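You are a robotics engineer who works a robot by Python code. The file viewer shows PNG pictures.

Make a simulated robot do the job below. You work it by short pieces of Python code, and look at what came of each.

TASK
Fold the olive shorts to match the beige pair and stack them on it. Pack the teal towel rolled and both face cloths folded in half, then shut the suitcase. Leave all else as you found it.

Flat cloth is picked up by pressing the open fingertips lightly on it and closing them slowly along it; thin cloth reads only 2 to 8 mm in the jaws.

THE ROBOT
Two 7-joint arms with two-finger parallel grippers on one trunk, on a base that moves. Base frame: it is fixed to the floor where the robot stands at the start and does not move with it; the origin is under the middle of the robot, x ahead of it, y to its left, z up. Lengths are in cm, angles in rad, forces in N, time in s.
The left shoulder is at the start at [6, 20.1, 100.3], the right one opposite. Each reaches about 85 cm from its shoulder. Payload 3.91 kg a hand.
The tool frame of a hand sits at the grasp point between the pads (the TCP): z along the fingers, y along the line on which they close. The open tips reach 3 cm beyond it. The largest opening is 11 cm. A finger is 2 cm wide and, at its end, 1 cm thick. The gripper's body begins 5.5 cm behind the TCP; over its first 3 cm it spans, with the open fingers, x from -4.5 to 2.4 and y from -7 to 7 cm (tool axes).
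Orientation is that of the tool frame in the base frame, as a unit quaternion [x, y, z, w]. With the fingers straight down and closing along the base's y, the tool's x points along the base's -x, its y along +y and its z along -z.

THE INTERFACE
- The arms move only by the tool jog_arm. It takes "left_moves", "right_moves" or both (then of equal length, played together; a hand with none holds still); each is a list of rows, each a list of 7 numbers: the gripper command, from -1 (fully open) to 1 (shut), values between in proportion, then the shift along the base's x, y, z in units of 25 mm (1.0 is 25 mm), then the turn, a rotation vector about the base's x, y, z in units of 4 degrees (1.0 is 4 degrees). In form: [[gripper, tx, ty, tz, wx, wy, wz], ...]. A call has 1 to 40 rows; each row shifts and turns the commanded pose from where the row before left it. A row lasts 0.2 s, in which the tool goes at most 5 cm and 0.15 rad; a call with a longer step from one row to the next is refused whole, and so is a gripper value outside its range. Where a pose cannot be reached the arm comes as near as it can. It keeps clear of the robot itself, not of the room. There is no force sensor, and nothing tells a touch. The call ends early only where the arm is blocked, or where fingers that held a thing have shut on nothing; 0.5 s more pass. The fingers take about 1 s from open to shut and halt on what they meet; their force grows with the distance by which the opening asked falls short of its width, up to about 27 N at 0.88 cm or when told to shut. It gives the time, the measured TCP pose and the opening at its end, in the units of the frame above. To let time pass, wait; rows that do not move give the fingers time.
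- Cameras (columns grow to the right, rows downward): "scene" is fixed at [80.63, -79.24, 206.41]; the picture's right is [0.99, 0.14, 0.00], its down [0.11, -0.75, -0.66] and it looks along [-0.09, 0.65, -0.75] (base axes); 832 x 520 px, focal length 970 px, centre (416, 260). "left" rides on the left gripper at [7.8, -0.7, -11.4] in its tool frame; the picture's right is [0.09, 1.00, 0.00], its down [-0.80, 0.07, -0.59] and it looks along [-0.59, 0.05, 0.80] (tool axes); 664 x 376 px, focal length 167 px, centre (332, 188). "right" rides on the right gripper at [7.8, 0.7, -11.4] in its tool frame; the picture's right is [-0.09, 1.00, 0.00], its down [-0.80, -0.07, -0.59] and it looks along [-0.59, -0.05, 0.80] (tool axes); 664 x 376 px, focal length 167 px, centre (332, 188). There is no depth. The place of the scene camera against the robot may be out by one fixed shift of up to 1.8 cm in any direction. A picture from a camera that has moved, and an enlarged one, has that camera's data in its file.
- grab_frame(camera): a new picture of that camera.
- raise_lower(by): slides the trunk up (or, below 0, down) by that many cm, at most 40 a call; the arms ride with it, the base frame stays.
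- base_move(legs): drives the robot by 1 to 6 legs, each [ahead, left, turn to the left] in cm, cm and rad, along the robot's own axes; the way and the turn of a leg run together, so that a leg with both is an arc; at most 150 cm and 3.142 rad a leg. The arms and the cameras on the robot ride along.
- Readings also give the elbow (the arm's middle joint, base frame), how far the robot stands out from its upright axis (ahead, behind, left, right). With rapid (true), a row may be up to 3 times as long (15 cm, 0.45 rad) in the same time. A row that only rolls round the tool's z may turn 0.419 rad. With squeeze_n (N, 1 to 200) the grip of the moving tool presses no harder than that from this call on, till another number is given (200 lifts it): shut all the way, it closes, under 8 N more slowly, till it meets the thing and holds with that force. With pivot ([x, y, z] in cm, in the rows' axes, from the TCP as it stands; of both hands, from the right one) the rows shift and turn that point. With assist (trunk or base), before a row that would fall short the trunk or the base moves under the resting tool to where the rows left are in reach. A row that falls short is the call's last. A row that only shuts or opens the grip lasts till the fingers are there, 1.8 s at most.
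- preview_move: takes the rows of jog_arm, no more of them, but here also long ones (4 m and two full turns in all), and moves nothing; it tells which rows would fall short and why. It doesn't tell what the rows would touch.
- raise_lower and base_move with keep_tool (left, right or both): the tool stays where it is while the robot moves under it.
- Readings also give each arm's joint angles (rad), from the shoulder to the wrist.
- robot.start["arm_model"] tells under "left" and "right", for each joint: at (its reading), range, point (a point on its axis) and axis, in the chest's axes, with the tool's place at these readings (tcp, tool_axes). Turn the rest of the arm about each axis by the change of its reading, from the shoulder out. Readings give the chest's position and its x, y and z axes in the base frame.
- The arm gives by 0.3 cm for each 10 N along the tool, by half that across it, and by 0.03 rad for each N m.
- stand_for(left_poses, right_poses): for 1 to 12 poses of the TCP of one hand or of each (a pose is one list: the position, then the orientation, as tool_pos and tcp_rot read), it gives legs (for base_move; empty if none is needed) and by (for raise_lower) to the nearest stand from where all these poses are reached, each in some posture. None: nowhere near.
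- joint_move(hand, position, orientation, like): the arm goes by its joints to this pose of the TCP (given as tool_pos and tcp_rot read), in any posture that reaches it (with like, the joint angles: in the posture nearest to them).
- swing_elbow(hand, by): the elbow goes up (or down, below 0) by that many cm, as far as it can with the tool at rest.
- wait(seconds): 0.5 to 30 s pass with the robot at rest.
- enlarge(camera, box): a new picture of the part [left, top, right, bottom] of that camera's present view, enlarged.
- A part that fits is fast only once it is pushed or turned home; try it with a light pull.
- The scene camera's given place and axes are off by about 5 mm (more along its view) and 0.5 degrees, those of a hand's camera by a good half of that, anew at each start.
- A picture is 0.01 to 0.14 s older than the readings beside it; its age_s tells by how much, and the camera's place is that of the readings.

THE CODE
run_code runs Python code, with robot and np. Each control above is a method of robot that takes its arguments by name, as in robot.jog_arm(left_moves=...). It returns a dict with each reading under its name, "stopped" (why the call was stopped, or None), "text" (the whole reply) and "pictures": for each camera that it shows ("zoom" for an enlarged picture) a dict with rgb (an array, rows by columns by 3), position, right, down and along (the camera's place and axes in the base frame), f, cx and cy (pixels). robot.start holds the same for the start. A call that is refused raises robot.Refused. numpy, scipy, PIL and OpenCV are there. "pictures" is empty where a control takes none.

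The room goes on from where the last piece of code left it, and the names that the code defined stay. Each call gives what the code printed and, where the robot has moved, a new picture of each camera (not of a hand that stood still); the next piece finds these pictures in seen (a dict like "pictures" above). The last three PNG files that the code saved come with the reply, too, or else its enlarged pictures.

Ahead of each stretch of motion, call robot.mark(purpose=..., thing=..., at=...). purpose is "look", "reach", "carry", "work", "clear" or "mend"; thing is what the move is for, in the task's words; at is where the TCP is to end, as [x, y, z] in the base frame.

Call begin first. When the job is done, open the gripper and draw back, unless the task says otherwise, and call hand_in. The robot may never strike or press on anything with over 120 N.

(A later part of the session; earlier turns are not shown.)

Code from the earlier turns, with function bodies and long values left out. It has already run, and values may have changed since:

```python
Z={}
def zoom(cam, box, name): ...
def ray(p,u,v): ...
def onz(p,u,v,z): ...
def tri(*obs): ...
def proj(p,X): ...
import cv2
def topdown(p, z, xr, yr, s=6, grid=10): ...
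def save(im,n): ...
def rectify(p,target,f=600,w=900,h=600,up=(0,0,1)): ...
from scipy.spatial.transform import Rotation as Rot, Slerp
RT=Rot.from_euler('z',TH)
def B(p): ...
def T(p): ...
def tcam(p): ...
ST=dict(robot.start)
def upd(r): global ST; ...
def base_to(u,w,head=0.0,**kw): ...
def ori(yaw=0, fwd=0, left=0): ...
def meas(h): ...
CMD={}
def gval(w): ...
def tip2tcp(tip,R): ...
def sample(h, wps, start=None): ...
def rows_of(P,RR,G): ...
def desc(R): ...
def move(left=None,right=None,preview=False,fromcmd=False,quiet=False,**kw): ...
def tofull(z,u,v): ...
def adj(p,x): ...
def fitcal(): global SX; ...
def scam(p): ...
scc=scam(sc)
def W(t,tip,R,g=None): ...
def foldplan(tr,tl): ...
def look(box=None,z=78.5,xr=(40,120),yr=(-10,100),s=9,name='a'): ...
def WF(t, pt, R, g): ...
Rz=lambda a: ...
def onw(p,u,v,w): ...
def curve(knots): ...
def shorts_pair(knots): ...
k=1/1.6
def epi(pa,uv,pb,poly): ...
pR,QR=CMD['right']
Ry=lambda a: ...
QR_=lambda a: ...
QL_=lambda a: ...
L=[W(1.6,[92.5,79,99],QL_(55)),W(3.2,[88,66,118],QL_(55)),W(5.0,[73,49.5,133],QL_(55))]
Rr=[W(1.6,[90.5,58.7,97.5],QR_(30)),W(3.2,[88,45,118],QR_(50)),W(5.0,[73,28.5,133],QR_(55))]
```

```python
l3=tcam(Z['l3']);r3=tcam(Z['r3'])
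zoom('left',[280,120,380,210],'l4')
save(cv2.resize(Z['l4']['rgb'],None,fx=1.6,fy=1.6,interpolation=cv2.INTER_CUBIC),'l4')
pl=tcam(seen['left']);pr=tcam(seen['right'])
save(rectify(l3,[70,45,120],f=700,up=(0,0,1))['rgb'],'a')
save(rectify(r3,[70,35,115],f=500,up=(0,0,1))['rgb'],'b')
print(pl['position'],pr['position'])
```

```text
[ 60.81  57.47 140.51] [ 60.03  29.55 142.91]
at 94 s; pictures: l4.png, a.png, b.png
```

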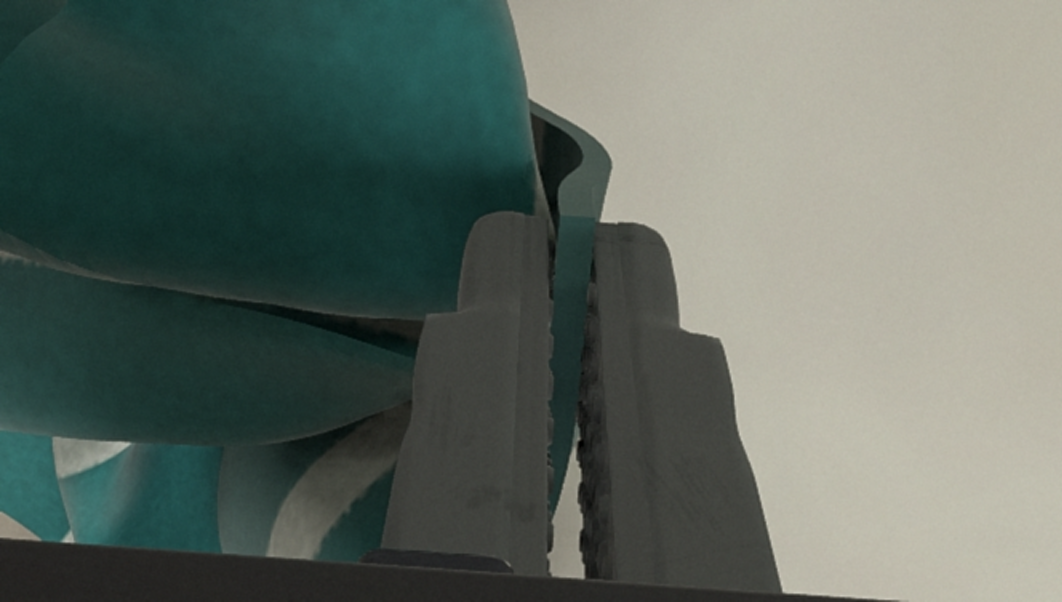

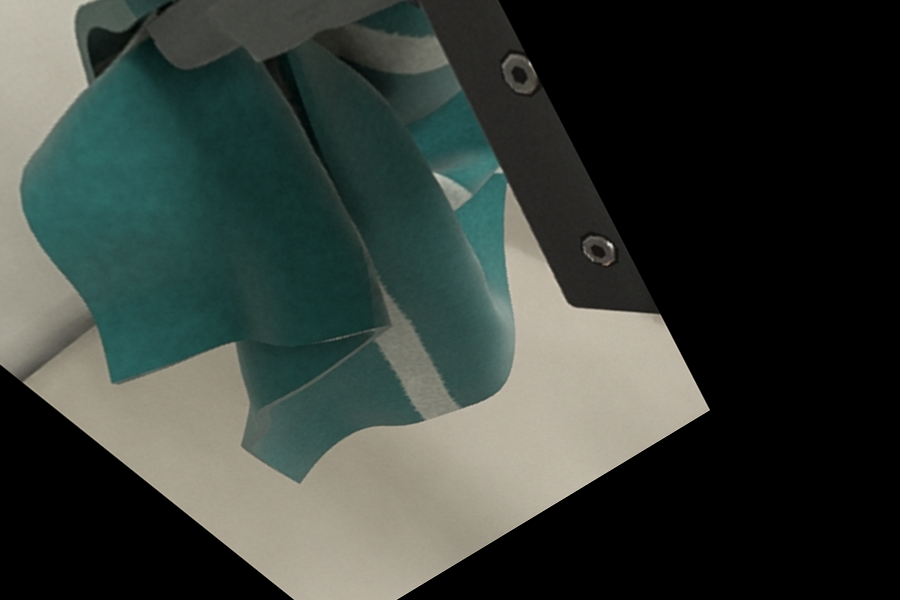

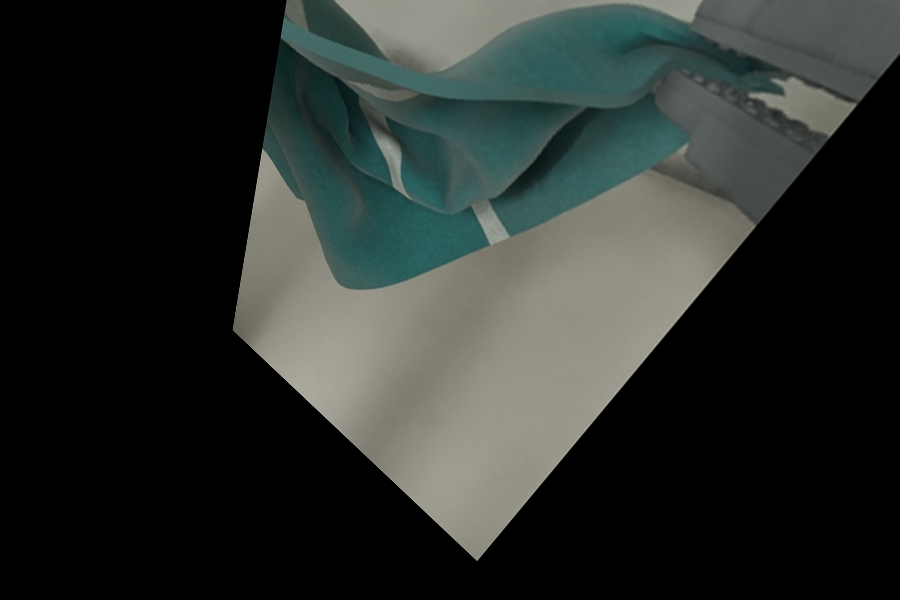

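```python
robot.mark(purpose='mend',thing='teal towel',at=B([68,54,118]).tolist())
L=[W(0.8,[73,49.5,133],QL_(55),4.0),W(1.6,[69,53,132],ori(-90,48,-10),4.0),W(3.0,[66,53,120],ori(-90,35,-40),4.0)]
Rr=[W(0.8,[73,28.5,133],QR_(55)),W(3.0,[73,28.5,131],QR_(20))]
move(L,Rr,preview=True)
r=move(L,Rr,fromcmd=True)
r=upd(robot.wait(seconds=1.0))
zoom('scene',[330,0,560,220],'s3')
```

```text
rows 15 max step 2.55 0.106
every row is in reach
left at [ 64.42  54.95 121.79] err [-0.    0.15 -0.01] rot err [-0.2 -0.3  0. ] width 4.03 q [-1.88 -0.51 -1.05  2.09 -0.83  0.73 -0.48]
right at [ 72.08  27.26 133.56] err [0.01 0.03 0.01] rot err [ 0.2 -0.2 -0.2] width 0.7 q [ 0.21  0.13  0.42  1.16 -0.01  1.53  1.64]
at 101 s; pictures: scene, right, left, s3.png
```

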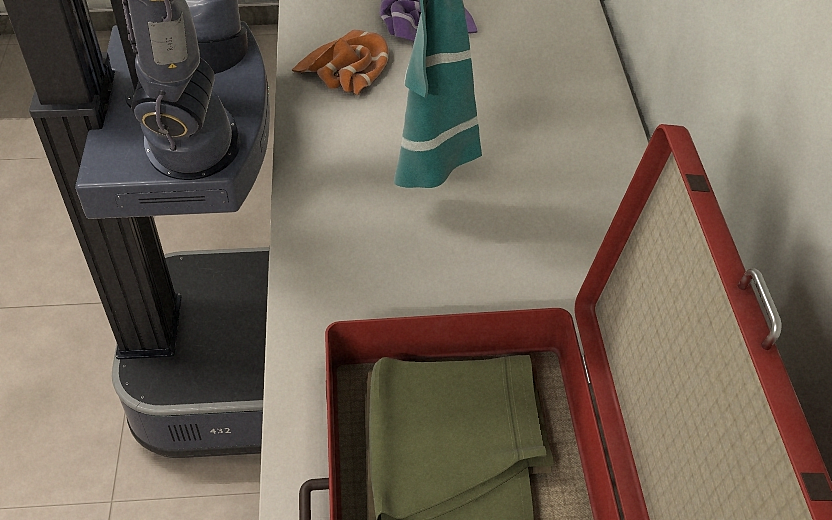

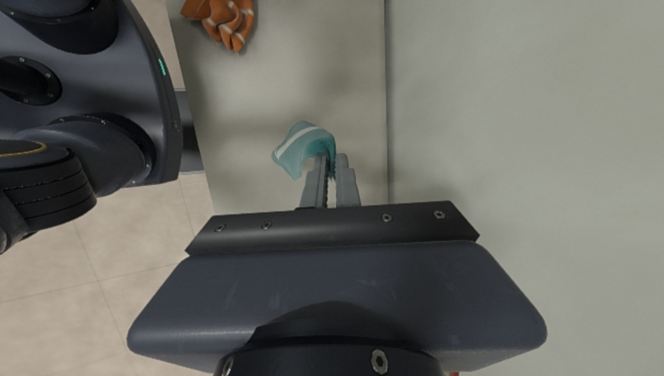

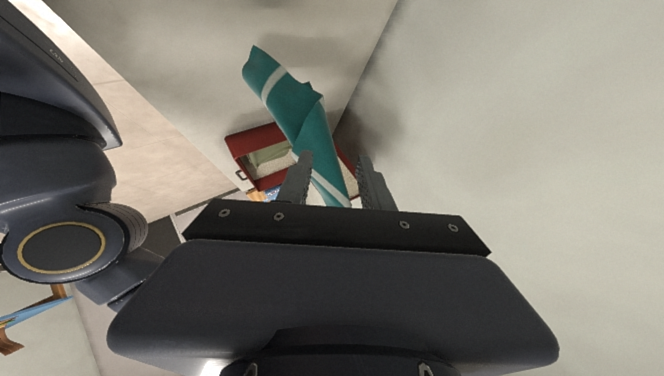

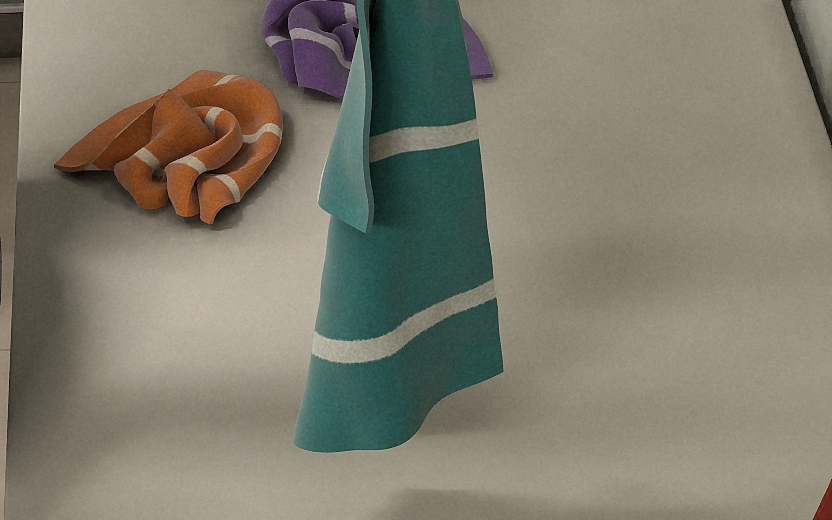

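```python
l3=tcam(zoom('left',[210,30,410,210],'l3'));r3=tcam(zoom('right',[250,100,370,200],'r3'));s3=scam(zoom('scene',[370,0,500,130],'s3'))
for n in('l3','r3'):
    save(cv2.resize(Z[n]['rgb'],None,fx=1.6,fy=1.6,interpolation=cv2.INTER_CUBIC),n)
save(Z['s3']['rgb'],'s3')
```

```text
at 104 s; pictures: l3.png, r3.png, s3.png
```

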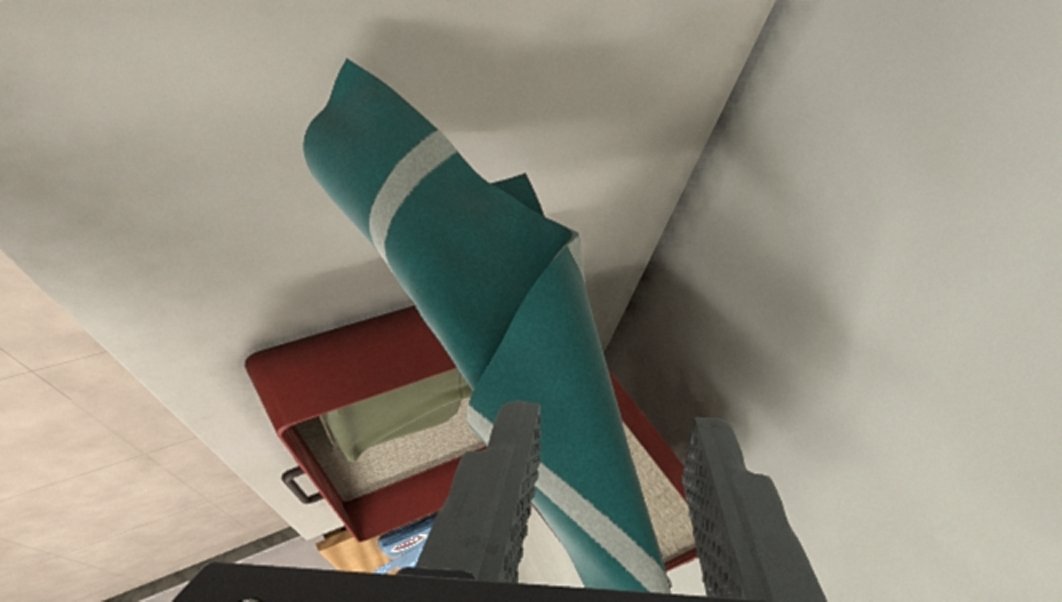

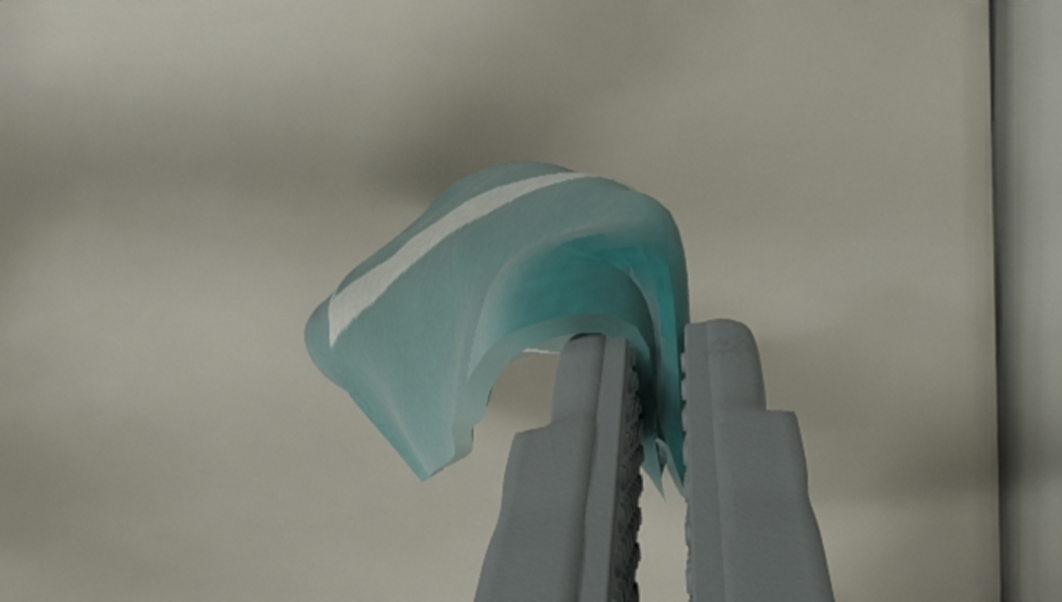

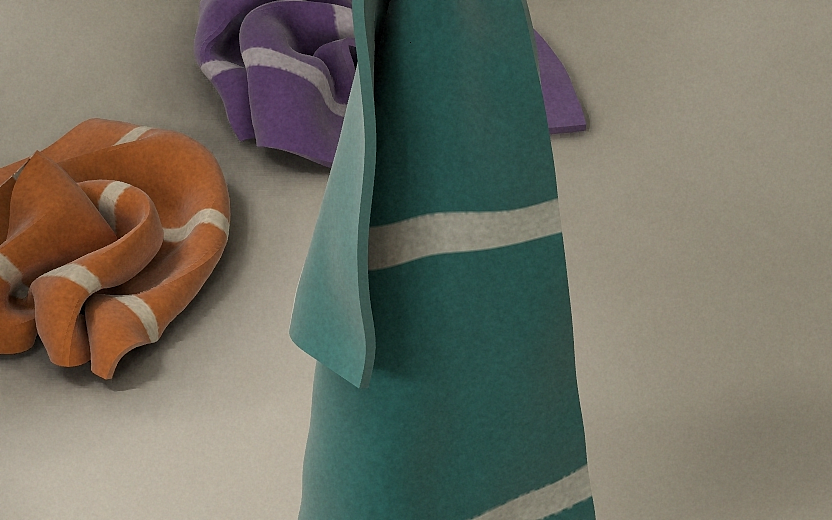

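```python
print('B',tri((s3,361,387),(r3,423*k,480*k)))
print('bend',tri((s3,290,335),(r3,340*k,385*k)))
print('edge',[epi(r3,np.array(uv)*k,s3,[(361,387),(358,290),(362,170),(360,60),(353,0)])[:2] for uv in((453,450),(457,415),(470,375))])
print('D',tri((scc,481.5,156),(l3,526*k,174*k)))
print('C',onw(scc,395,185,30), onz(l3,347*k,59*k,82))
print('zig',epi(l3,np.array((578,235))*k,scc,[(468,0),(472,60),(479,120)])[:2])
print('stripe end',epi(l3,np.array((468,405))*k,s3,[(290,335),(330,160),(358,60)])[:2])
```

```text
B (array([ 70.53,  24.9 , 109.48]), [0.0, 0.0])
bend (array([ 68.06,  28.56, 109.25]), [0.08, 0.08])
edge [(np.float64(0.005615594766710452), array([ 70.54,  27.03, 121.28])), (np.float64(0.026067891516270248), array([ 70.59,  27.96, 122.5 ])), (np.float64(0.21604598138769476), array([ 70.58,  28.91, 124.35]))]
D (array([81.8 , 30.88, 90.99]), [0.07, 0.07])
C [66.49 30.   85.64] [71.77 34.17 82.  ]
zig (np.float64(0.006256505891029348), array([ 80.84,  34.65, 100.07]))
stripe end (np.float64(0.00012642837370155754), array([ 68.41,  31.76, 108.07]))
at 104 s; pictures: none, as the robot has not moved
```

```python
QR2=Rz(-60)*ori(-90,0,-25)
L=[W(3.2,[62,56,114],ori(-90,48,-45),4.0)]
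Rr=[W(3.2,[71,36,129],QR2)]
move(L,Rr,preview=True)
r=move(L,Rr,fromcmd=True)
r=upd(robot.wait(seconds=1.5))
l3=tcam(zoom('left',[190,20,440,220],'l3'));r3=tcam(zoom('right',[240,90,420,220],'r3'));s3=scam(zoom('scene',[340,0,520,180],'s3'))
```

```text
rows 16 max step 0.89 0.139
right hand would fall short: row 10, 11, 12, 13, 14 (row 10: joint 6 at its end (1 is at the shoulder); short by 0.7 cm and 0.105 rad; no clear posture reaches the last pose from here; it does with the base 21.2 cm ahead and 21.2 to the left; it does with the tool turned by [0.349, -0.384, 0.0] rad about the base axes; with assist the robot looks for a place from which the rows are in reach)
left at [ 61.36  57.02 117.35] err [ 1.35 -0.85  2.12] rot err [ 1.6  3.8 -0.5] width 4.03 q [-1.55 -0.57 -0.86  2.38 -1.12  0.46 -0.26]
right at [ 72.13  33.   132.47] err [ 0.03 -3.63  0.75] rot err [ 13.9 -17.1  24.9] width 0.7 q [-0.56  0.47 -0.19  0.81 -0.32  2.01  2.45]
at 111 s; pictures: scene, right, left, l3.png, r3.png, s3.png
```

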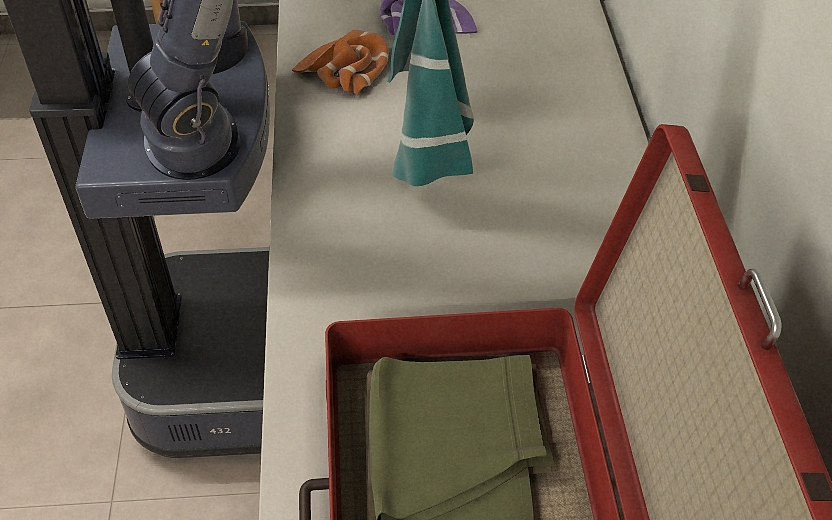

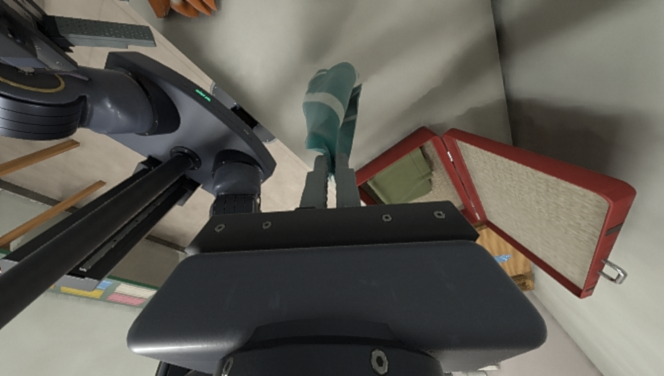

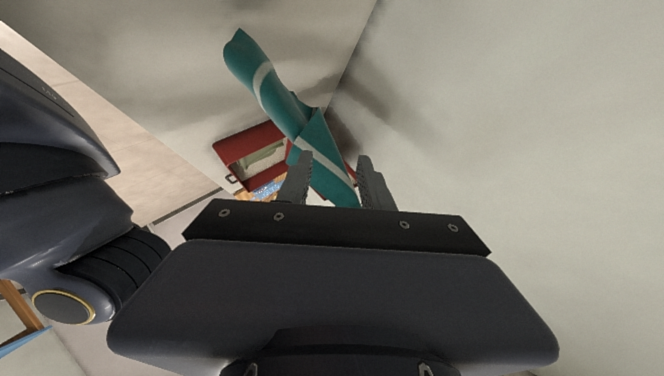

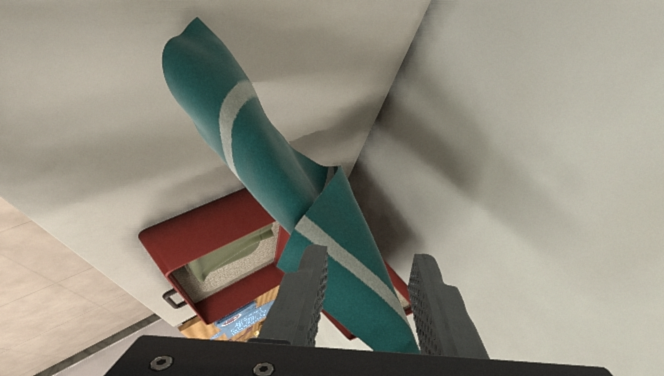

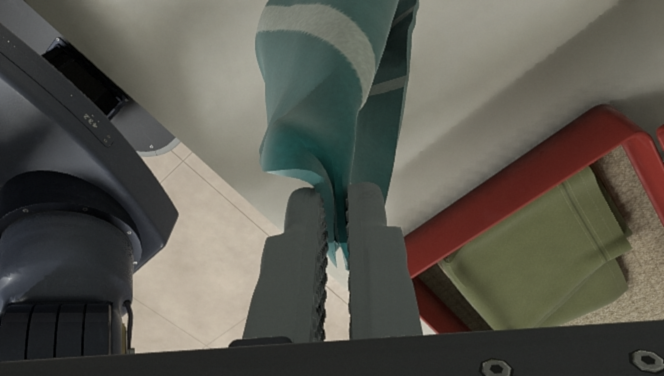

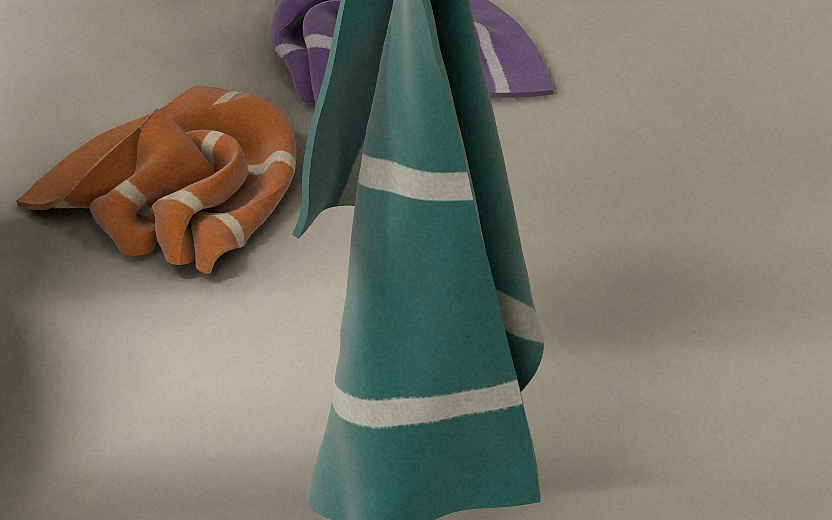

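```python
def safe_move(left=None,right=None,**kw):
    args={}
    for h,w in(('left',left),('right',right)):
        if w is not None: args[h+'_moves']=rows_of(*sample(h,w,CMD.get(h) if kw.get('fromcmd') else None))
    n=max(len(v) for v in args.values())
    for v in args.values():
        while len(v)<n: v.append([v[-1][0],0,0,0,0,0,0])
    if n>40: # merge pairs for the preview
        def half(v):
            o=[]
            for i in range(0,len(v),2):
                a=v[i];b=v[i+1] if i+1<len(v) else [a[0]]+[0]*6
                w=(Rot.from_rotvec(np.radians(4)*np.array(b[4:]))*Rot.from_rotvec(np.radians(4)*np.array(a[4:]))).as_rotvec()/np.radians(4)
                o.append([b[0]]+[a[j]+b[j] for j in(1,2,3)]+[float(x) for x in w])
            return o
        args={k:half(v) for k,v in args.items()}
    t=robot.preview_move(**args)['text']
    if 'every row is in reach' not in t:
        print('NOT MOVED:',t); return None
    return move(left,right,**kw)
l3=tcam(zoom('left',[260,90,370,200],'l3'));s3=scam(zoom('scene',[360,0,480,110],'s3'));r3=tcam(zoom('right',[280,50,390,180],'r3'))
for n in('l3','r3'):
    save(cv2.resize(Z[n]['rgb'],None,fx=1.6,fy=1.6,interpolation=cv2.INTER_CUBIC),n)
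save(Z['s3']['rgb'],'s3')
print(meas('right')[0],desc(meas('right')[1]),meas('left')[0],desc(meas('left')[1]))
```

```text
[ 72.13  33.01 132.47] z[-0.01 -0.06 -1.  ] y[ 0.82 -0.57  0.02] [ 61.37  57.04 117.36] z[ 0.63 -0.62 -0.47] y[0.73 0.27 0.63]
at 111 s; pictures: l3.png, r3.png, s3.png
```

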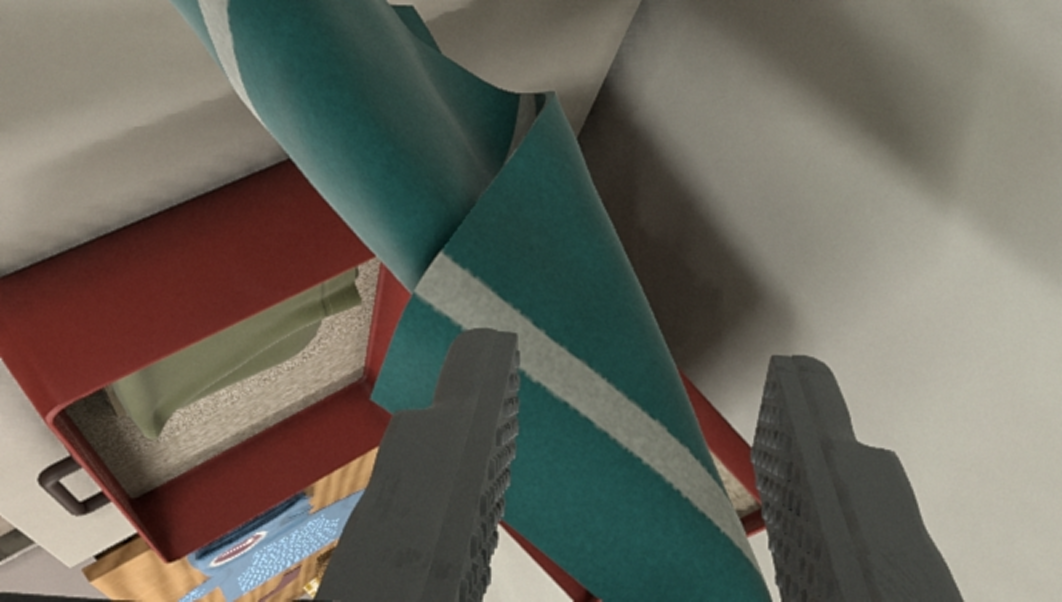

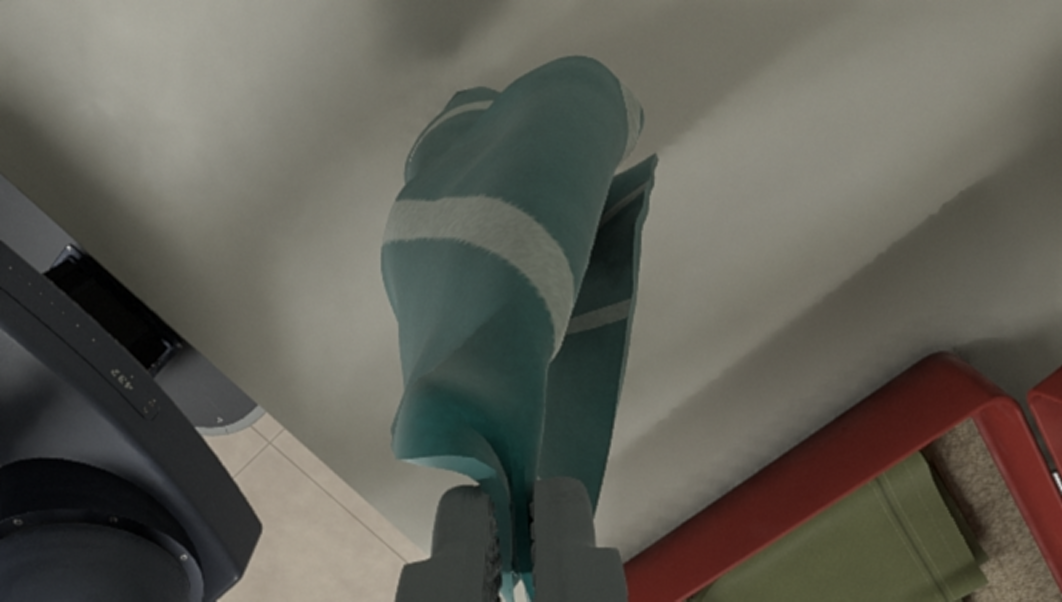

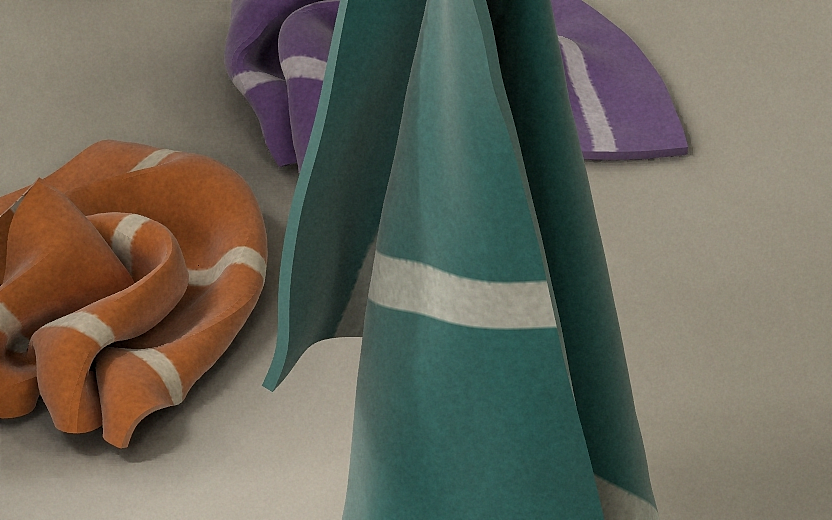

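```python
print('B',tri((s3,263,386),(l3,371*k,398*k)))
print('stripe',tri((s3,335,337),(l3,413*k,291*k)), epi(l3,np.array((443,251))*k,s3,[(335,337),(362,336),(400,340)])[:2])
print('mid',epi(l3,np.array((392,345))*k,s3,[(270,388),(300,356),(315,342),(335,337)])[:2])
print('edge',[epi(l3,np.array(uv)*k,s3,[(263,386),(277,340),(282,250),(310,140),(340,0)])[:2] for uv in((385,410),(505,522),(585,590))])
print('fold low',tri((l3,553*k,92*k),(r3,590*k,56*k)))
```

```text
B (array([ 65.73,  31.81, 107.29]), [0.15, 0.15])
stripe (array([ 68.38,  36.43, 105.66]), [0.06, 0.06]) (np.float64(0.0016836461150935133), array([ 70.18,  37.03, 105.02]))
mid (np.float64(0.001444652773478718), array([ 67.13,  34.45, 106.55]))
edge [(np.float64(0.0052399652837267306), array([ 65.95,  32.31, 108.18])), (np.float64(0.0028162643812294705), array([ 67.11,  33.48, 114.92])), (np.float64(0.014293996639125471), array([ 68.06,  34.2 , 119.12]))]
fold low (array([ 79.57,  35.47, 100.24]), [0.07, 0.07])
at 111 s; pictures: none, as the robot has not moved
```

```python
QR3=Rz(-43)*ori(-90,0,-5)
L=[W(3.0,[66,52,101],ori(0,75,0),7.0)]
Rr=[W(3.0,[84,45,118],QR3)]
r=safe_move(L,Rr)
if r:
    r=upd(robot.wait(seconds=1.0))
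    l3=tcam(zoom('left',[190,20,490,220],'l3'));r3=tcam(zoom('right',[240,40,420,200],'r3'));s3=scam(zoom('scene',[380,0,560,180],'s3'))
```

```text
NOT MOVED: left hand would fall short: row 8, 9 (row 8: joint 4, 5 at its end (1 is at the shoulder); short by 1.5 cm and 0.122 rad; another posture of the arm reaches the last pose; with assist the robot looks for a place from which the rows are in reach)
right hand would fall short: row 14 (row 14: joint 6 at its end (1 is at the shoulder); short by 0.8 cm and 0.0 rad; the last pose is in reach with the trunk moved by 5.0 cm; with assist the robot looks for a place from which the rows are in reach)
at 111 s; pictures: scene
```

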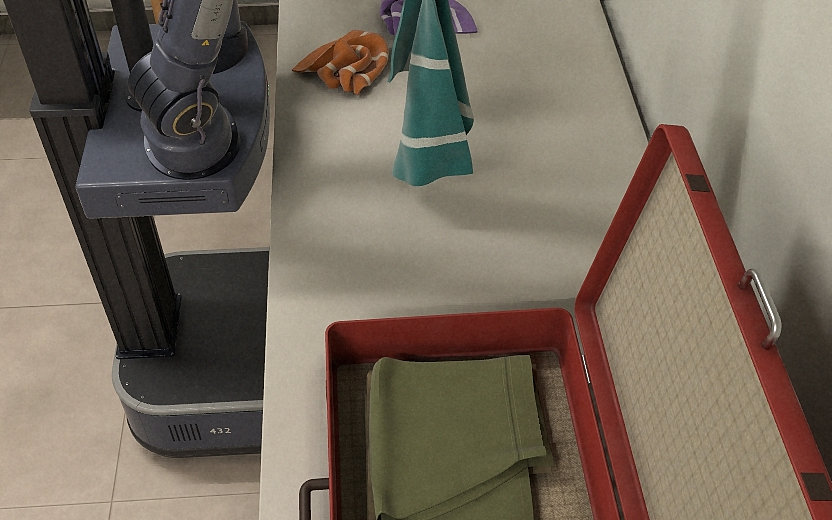

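```python
AM=robot.start['arm_model']
def chest(base=None):
    if base is None:
        return T(ST['chest position']), RT.inv().as_matrix()@np.array(ST['chest axes']).T
    u,w,z,hd=base; return np.array([u,w,z]),Rot.from_euler('z',hd).as_matrix()
def fk(h,q,base=None,pts=False):
    m=AM[h];R=np.eye(3);t=np.zeros(3);P=[];A=[]
    for i in range(7):
        a=np.array(m['axis'][i]);a/=np.linalg.norm(a);p=np.array(m['point'][i])
        P.append(R@p+t);A.append(R@a)
        Ri=Rot.from_rotvec(a*(q[i]-m['at'][i])).as_matrix()
        t=R@(p-Ri@p)+t;R=R@Ri
    c,C=chest(base)
    pos=C@(R@np.array(m['tcp'])+t)+c;Rm=C@R@np.array(m['tool_axes']).T
    if pts: return pos,Rm,np.array(P)@C.T+c,np.array(A)@C.T
    return pos,Rm
def ik(h,pos,R,q0,base=None,n=60):
    q=np.array(q0,float);rg=np.array(AM[h]['range']);Rm=R.as_matrix()
    for it in range(n):
        p,Rc,P,A=fk(h,q,base,True)
        e=np.concatenate([(pos-p)/30,Rot.from_matrix(Rm@Rc.T).as_rotvec()])
        if np.linalg.norm(e)<1e-4:break
        J=np.concatenate([np.cross(A,p-P)/30,A],1).T
        dq=J.T@np.linalg.solve(J@J.T+1e-3*np.eye(6),e)
        q=np.clip(q+dq*min(1,0.3/np.abs(dq).max()),rg[:,0],rg[:,1])
    return q,np.linalg.norm(e),P[3]
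for h in('left','right'):
    p,Rm=fk(h,ST[h+'_joint angles']);print(p,meas(h)[0],np.degrees((Rot.from_matrix(Rm)*meas(h)[1].inv()).magnitude()))
def track(h,wps,base=None,every=3):
    P,RR,G=sample(h,wps);q=np.array(ST[h+'_joint angles'])
    for i in range(1,len(P)):
        q,e,el=ik(h,P[i],RR[i],q,base)
        if i%every==0 or i==len(P)-1: print(h,i,q.round(2),round(e,3),el.round(0))
track('left',[W(3.0,[68,52,101],ori(0,55,-10),7.0)])
track('right',[W(3.0,[82,45,116],QR3)])
```

```text
[ 61.21  57.02 117.44] [ 61.37  57.04 117.36] 0.11867248609021812
[ 71.98  33.04 132.53] [ 72.13  33.01 132.47] 0.11705419643439181
left 3 [-1.37 -0.4  -0.81  2.43 -1.29  0.25  0.08] 0.0 [ 29.  92. 134.]
left 6 [-1.63 -0.21 -1.07  2.52 -2.28  0.37  1.47] 0.0 [ 32.  87. 138.]
left 9 [-1.54  0.3  -1.03  2.54 -2.83  0.47  2.73] 0.0 [ 32.  71. 143.]
left 12 [-1.38  0.51 -0.79  2.49 -2.59  0.54  3.  ] 0.0 [ 35.  64. 143.]
left 15 [-1.26  0.55 -0.64  2.45 -2.42  0.57  3.  ] 0.0 [ 37.  63. 142.]
right 3 [-0.56  0.51 -0.2   0.81 -0.3   1.98  2.48] 0.0 [ 46.  27. 140.]
right 6 [-0.56  0.61 -0.19  0.8  -0.27  1.92  2.55] 0.0 [ 48.  29. 139.]
right 9 [-0.55  0.74 -0.19  0.74 -0.24  1.87  2.63] 0.0 [ 51.  31. 137.]
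right 12 [-0.54  0.87 -0.19  0.64 -0.22  1.85  2.68] 0.0 [ 54.  34. 134.]
right 15 [-0.54  0.94 -0.19  0.58 -0.21  1.86  2.7 ] 0.0 [ 55.  35. 133.]
at 111 s; pictures: none, as the robot has not moved
```

```python
def sols(h,tip,R,base=None,n=40,seed=0):
    rng=np.random.default_rng(seed);rg=np.array(AM[h]['range']);out=[]
    for i in range(n):
        q,e,el=ik(h,tip2tcp(tip,R),R,rng.uniform(rg[:,0],rg[:,1])*0.7,base,80)
        if e<2e-3: out.append((el[2],q,el,np.min(np.minimum(q-rg[:,0],rg[:,1]-q))))
    out.sort(key=lambda x:-x[0]);return out
for s in sols('left',[77,45,97],ori(0,62,0),n=60):
    if s[1][5]>0 : print(s[1].round(2),s[2].round(0),round(s[3],2))
print(robot.preview_move(left_moves=rows_of(*sample('left',[W(3.0,[70,50,101],ori(0,45,-15),7.0)])),right_moves=rows_of(*sample('right',[W(3.0,[82,45,116],QR3)])))['text'])
```

```text
[-0.84  0.9  -0.13  2.04 -2.11  0.92  2.61] [ 49.  58. 136.] 0.39
[-1.3   1.07 -0.69  2.04 -2.15  0.53  2.98] [ 40.  48. 134.] 0.03
[-0.58  0.91  0.18  2.04 -2.16  1.1   2.47] [ 54.  62. 134.] 0.53
[-0.43  0.94  0.36  2.04 -2.2   1.21  2.39] [ 57.  65. 132.] 0.61
[-1.45  1.21 -0.89  2.04 -2.31  0.36 -3.  ] [ 36.  43. 131.] 0.0
[-0.26  1.01  0.57  2.04 -2.26  1.35  2.28] [ 60.  68. 129.] 0.61
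[-0.23  1.03  0.6   2.04 -2.27  1.37  2.26] [ 60.  69. 128.] 0.59
[-0.17  1.07  0.69  2.04 -2.3   1.43  2.21] [ 61.  70. 126.] 0.56
[-0.16  1.07  0.69  2.04 -2.3   1.44  2.2 ] [ 61.  70. 126.] 0.56
[-0.13  1.1   0.73  2.04 -2.32  1.47  2.17] [ 62.  71. 125.] 0.54
[-1.63  1.51 -1.18  2.04  2.86  0.23 -1.65] [ 30.  38. 123.] 0.0
[-1.63  1.51 -1.18  2.04  2.86  0.23 -1.65] [ 30.  38. 123.] 0.0
[-1.64  1.51 -1.18  2.04  2.85  0.23 -1.63] [ 30.  38. 123.] 0.02
every row is in reach
at 111 s; pictures: scene
```

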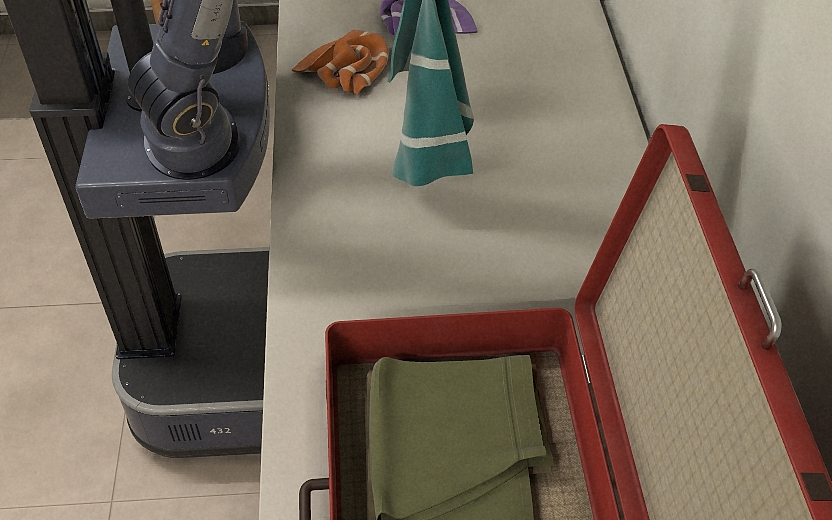

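```python
L=[W(3.0,[69,50,101],ori(0,50,-12),7.0)]
print(robot.preview_move(left_moves=rows_of(*sample('left',L+[W(4.4,[77,45,97],ori(0,62,0),7.0),W(7.6,[78,58,114],ori(-90,45),7.0)])))['text'])
Rr=[W(3.0,[82,45,116],QR3)]
r=safe_move(L,Rr)
if r:
    r=upd(robot.wait(seconds=0.6))
    l3=tcam(zoom('left',[190,20,490,220],'l3'));r3=tcam(zoom('right',[240,40,420,200],'r3'));s3=scam(zoom('scene',[380,0,560,180],'s3'))
```

```text
every row is in reach
left at [ 66.72  50.46 102.85] err [ 0.   -0.09 -0.02] rot err [-0.1 -0.3 -0.2] width 7.04 q [-1.12  0.5  -0.48  2.37 -2.27  0.48  2.8 ]
right at [ 82.23  45.22 118.99] err [0.05 0.03 0.  ] rot err [-0.1 -0.1  0.1] width 0.7 q [-0.55  0.92 -0.19  0.59 -0.21  1.85  2.71]
at 116 s; pictures: scene, right, left, l3.png, r3.png, s3.png
```

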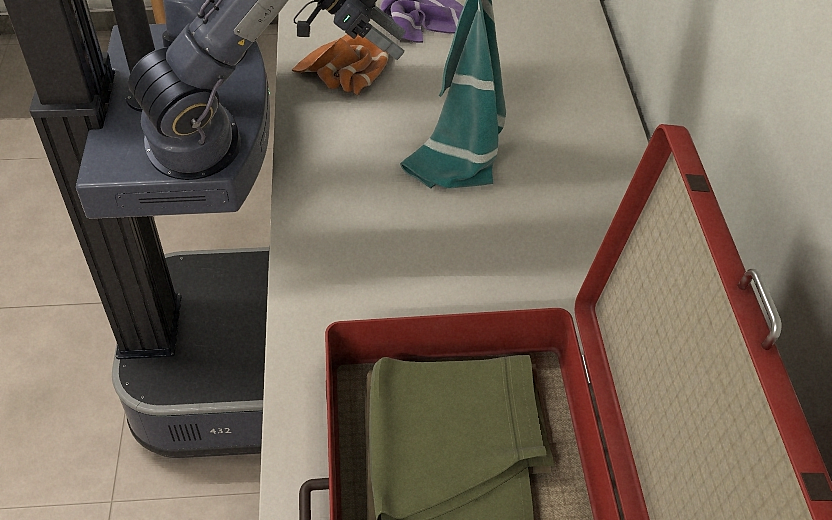

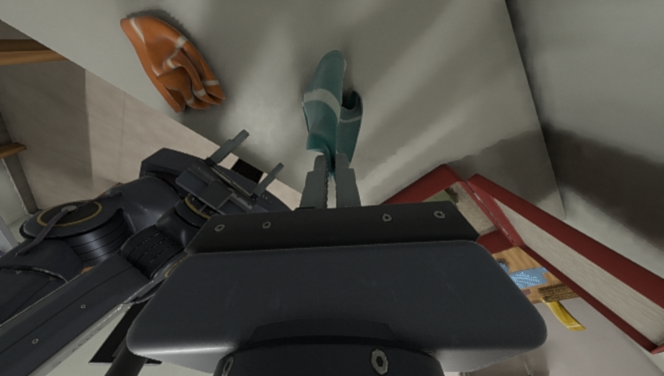

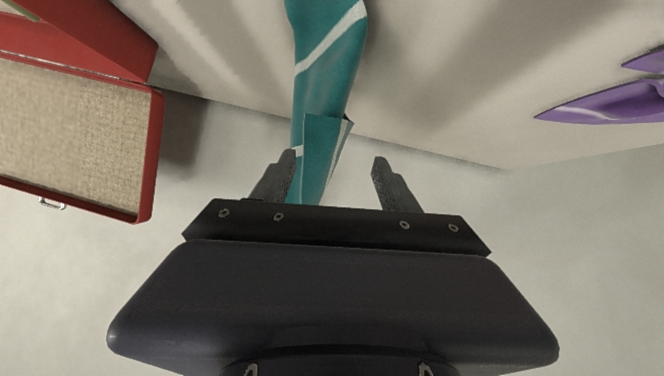

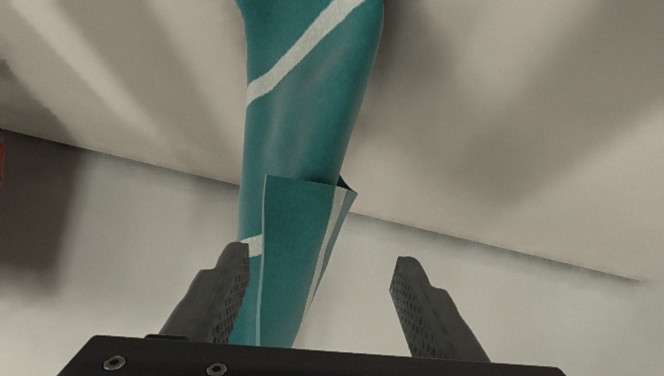

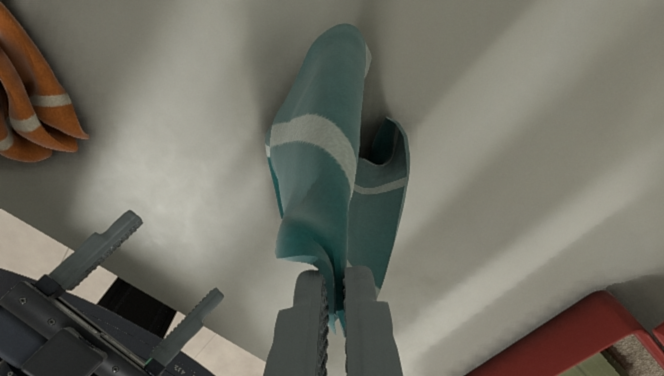

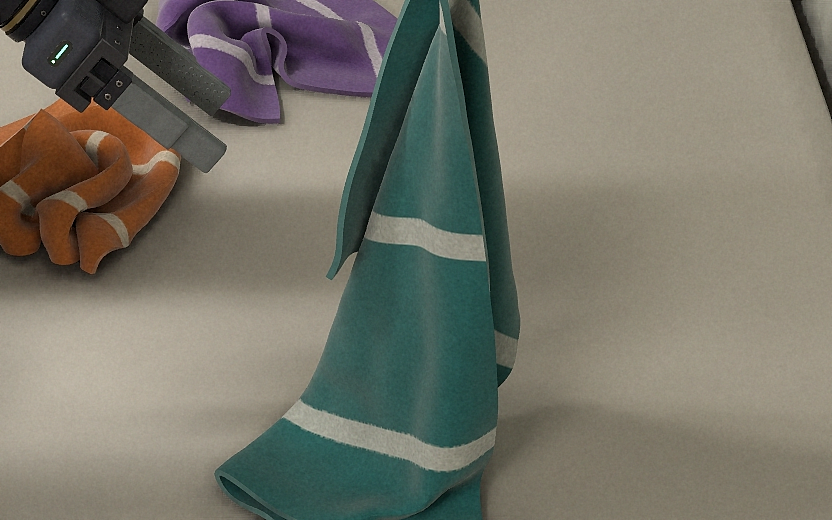

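```python
print('B',tri((s3,326,276),(l3,268,176)))
print('long edge',[epi(l3,uv,s3,[(332,280),(345,262),(358,252),(375,240)])[:2] for uv in((290,179),(310,182),(335,186))])
print('short edge',[epi(l3,uv,s3,[(326,276),(335,252),(340,200),(365,120),(405,0)])[:2] for uv in((265,210),(263,260),(258,330))])
print('mid stripe',epi(l3,(262,256),s3,[(364,238),(400,248),(440,258),(486,261)])[:2],epi(l3,(248,258),s3,[(364,238),(400,248),(440,258),(486,261)])[:2])
print('stripe end',tri((l3,335,186),(r3,268,158)))
print(meas('left')[0],desc(meas('left')[1]))
```

```text
B (array([75.23, 44.24, 93.72]), [0.15, 0.15])
long edge [(np.float64(0.0019549556305047118), array([76.12, 45.56, 93.01])), (np.float64(0.004132128702295726), array([76.7 , 47.01, 92.6 ])), (np.float64(0.004955873273609406), array([77.75, 48.88, 91.95]))]
short edge [(np.float64(0.0071004365476117805), array([75.84, 44.41, 95.92])), (np.float64(0.027990380444545604), array([76.21, 45.14, 99.55])), (np.float64(0.010793106991707938), array([ 77.63,  45.86, 104.85]))]
mid stripe (np.float64(0.6057900615558484), array([85.12, 42.18, 97.  ])) (np.float64(0.42991748890015674), array([84.87, 40.98, 97.76]))
stripe end (array([77.11, 48.7 , 92.28]), [0.24, 0.24])
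[ 66.69  50.46 102.85] z[ 0.76 -0.19 -0.62] y[ 0.09  0.98 -0.18]
at 116 s; pictures: none, as the robot has not moved
```

```python
QR4=Rz(-52)*ori(-90,0,-5)
print(robot.preview_move(right_moves=rows_of(*sample('right',[W(1.6,[78.5,48.5,116],QR4)])))['text'])
for yaw in (10,20,30):
  for tl in (55,68):
    Q=Rz(yaw)*ori(0,tl);d=Q.apply([0,0,1]);tip=np.array([74,49,94.5])
    t=robot.preview_move(left_moves=rows_of(*sample('left',[W(2.0,tip-6*d,Q,7.0),W(3.0,tip,Q,7.0),W(6.4,[78,62,114],ori(-90,45),7.0)])))['text']
    s=[x for x in sols('left',tip,Q,n=15) if x[1][5]>0 and x[1][4]<0]
    print(yaw,tl,t[:200],[ (x[1].round(2),x[2].round(0)) for x in s[:1]+s[-1:]])
```

```text
every row is in reach
10 55 every row is in reach [(array([-0.86,  0.89, -0.13,  2.09, -1.89,  0.9 ,  2.59]), array([ 49.,  58., 136.])), (array([-0.13,  1.08,  0.73,  2.09, -2.13,  1.53,  2.29]), array([ 62.,  71., 126.]))]
10 68 every row is in reach [(array([-0.94,  1.04, -0.18,  2.12, -2.03,  1.13,  2.86]), array([ 49.,  53., 133.])), (array([-0.15,  1.24,  0.68,  2.12, -2.38,  1.79,  2.39]), array([ 63.,  68., 121.]))]
20 55 every row is in reach [(array([-0.9 ,  0.94, -0.13,  1.98, -1.65,  0.98,  2.53]), array([ 49.,  56., 135.])), (array([-0.21,  1.13,  0.72,  1.98, -2.  ,  1.63,  2.36]), array([ 62.,  68., 125.]))]
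20 68 every row is in reach [(array([-0.99,  1.09, -0.19,  1.99, -1.76,  1.15,  2.77]), array([ 48.,  51., 133.])), (array([-0.23,  1.28,  0.69,  1.99, -2.22,  1.88,  2.45]), array([ 63.,  65., 121.]))]
30 55 every row is in reach [(array([-0.91,  1.  , -0.12,  1.86, -1.45,  1.07,  2.48]), array([ 49.,  54., 134.])), (array([-0.26,  1.18,  0.72,  1.86, -1.89,  1.73,  2.42]), array([ 62.,  66., 124.]))]
30 68 every row is in reach [(array([-1.01,  1.14, -0.18,  1.86, -1.54,  1.22,  2.67]), array([ 48.,  49., 132.])), (array([-0.29,  1.32,  0.69,  1.86, -2.08,  1.95,  2.5 ]), array([ 63.,  63., 120.]))]
at 116 s; pictures: scene
```

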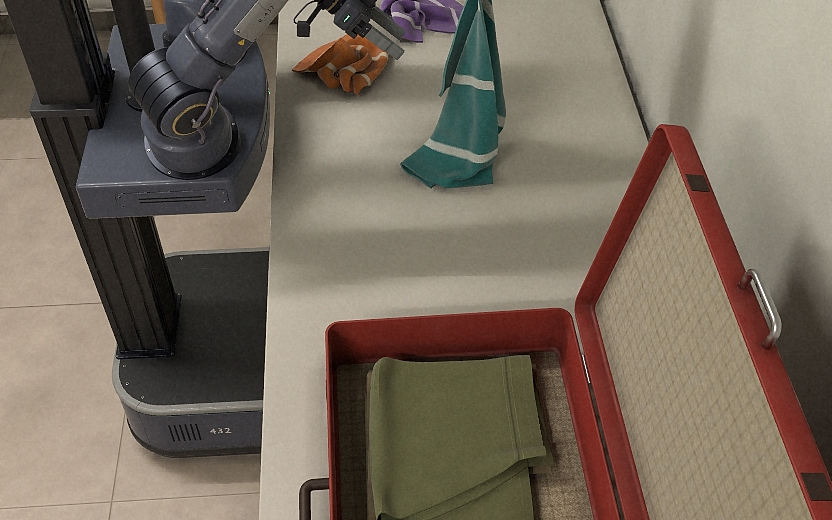

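```python
QB=Rz(30)*ori(0,68)
r=safe_move([W(2.0,[67.5,45.2,96.8],QB,5.0)],[W(2.0,[79,48,116],QR4)])
if r:
    r=upd(robot.wait(seconds=0.6))
    l3=tcam(zoom('left',[242,70,422,210],'l3'));r3=tcam(zoom('right',[240,40,420,200],'r3'));s3=scam(zoom('scene',[380,0,520,140],'s3'))
```

```text
left at [65.12 43.81 97.95] err [ 0.02 -0.    0.03] rot err [0.1 0.1 0.3] width 4.94 q [-1.3   1.12 -0.27  1.87 -1.25  1.19  2.61]
right at [ 79.22  48.07 118.96] err [ 0.01 -0.1  -0.03] rot err [-0.1  0.4  0. ] width 0.7 q [-0.62  0.88 -0.21  0.72 -0.17  1.81  2.94]
at 120 s; pictures: scene, right, left, l3.png, r3.png, s3.png
```

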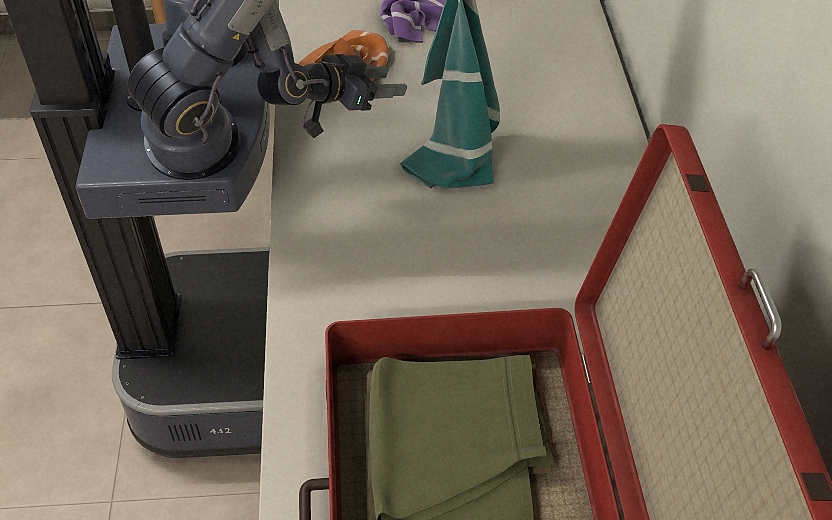

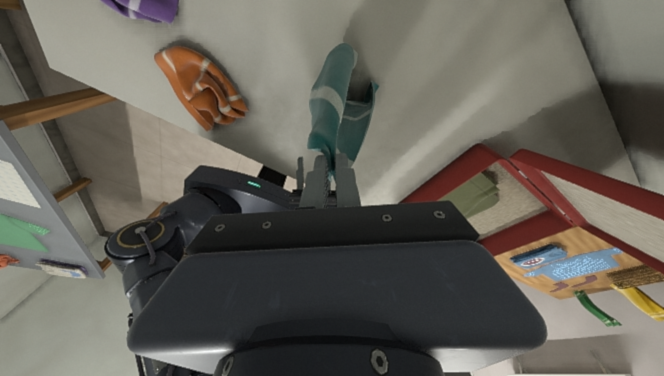

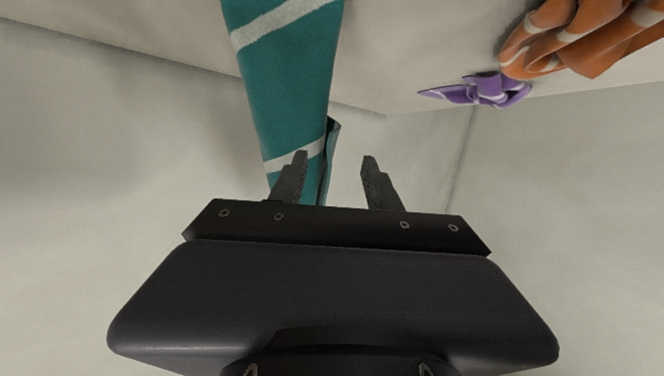

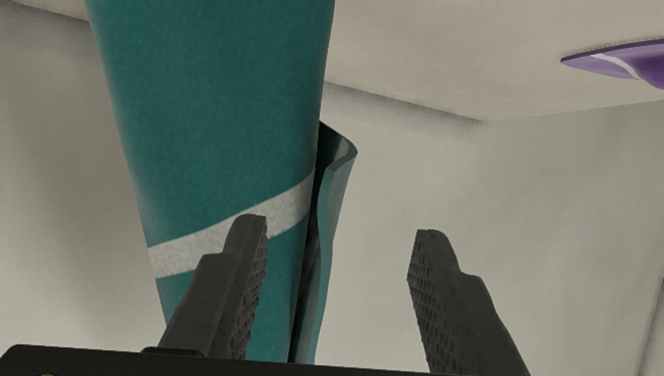

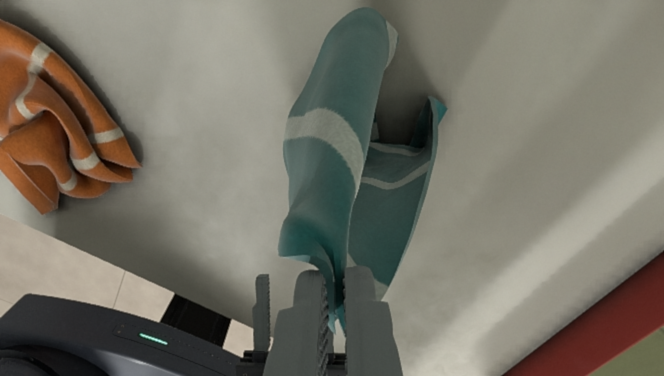

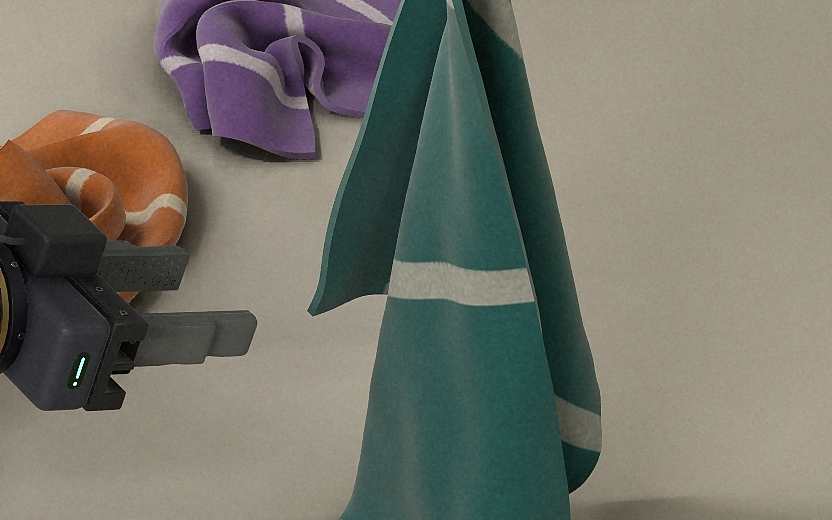

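```python
l4=tcam(zoom('left',[300,105,370,175],'l4'))
print('B',[tri((s3,310,314),(l3,u,v)) for u,v in((330,168),(332,172))])
print('short',[epi(s3,uv,l3,[(330,168),(323,200),(322,260),(312,310),(305,360)])[:2] for uv in((324,280),(334,215),(360,140))])
print('long',[epi(s3,uv,l3,[(330,168),(345,158),(355,150)])[:2] for uv in((335,305),(360,296),(385,294))])
print('stripe',epi(l3,(312,180),s3,[(386,298),(393,262)])[:2],epi(l3,(230,240),s3,[(386,298),(440,302),(535,303)])[:2])
```

```text
B [(array([72.44, 48.05, 93.4 ]), [0.09, 0.09]), (array([72.4 , 48.08, 93.5 ]), [0.01, 0.01])]
short [(np.float64(0.017070223512927078), array([73.07, 48.15, 95.52])), (np.float64(0.008703347927399213), array([73.52, 48.35, 99.25])), (np.float64(0.001595261069936991), array([ 74.73,  48.69, 103.31]))]
long [(np.float64(0.02657769210205338), array([73.84, 50.22, 92.27])), (np.float64(0.012066772052351996), array([75.18, 51.17, 92.05])), (np.float64(0.09407091516838659), array([76.31, 50.31, 92.92]))]
stripe (np.float64(0.002798898072841836), array([76.35, 49.28, 93.76])) (np.float64(0.0003326090280179767), array([75.92, 44.5 , 97.12]))
at 120 s; pictures: l4.png
```

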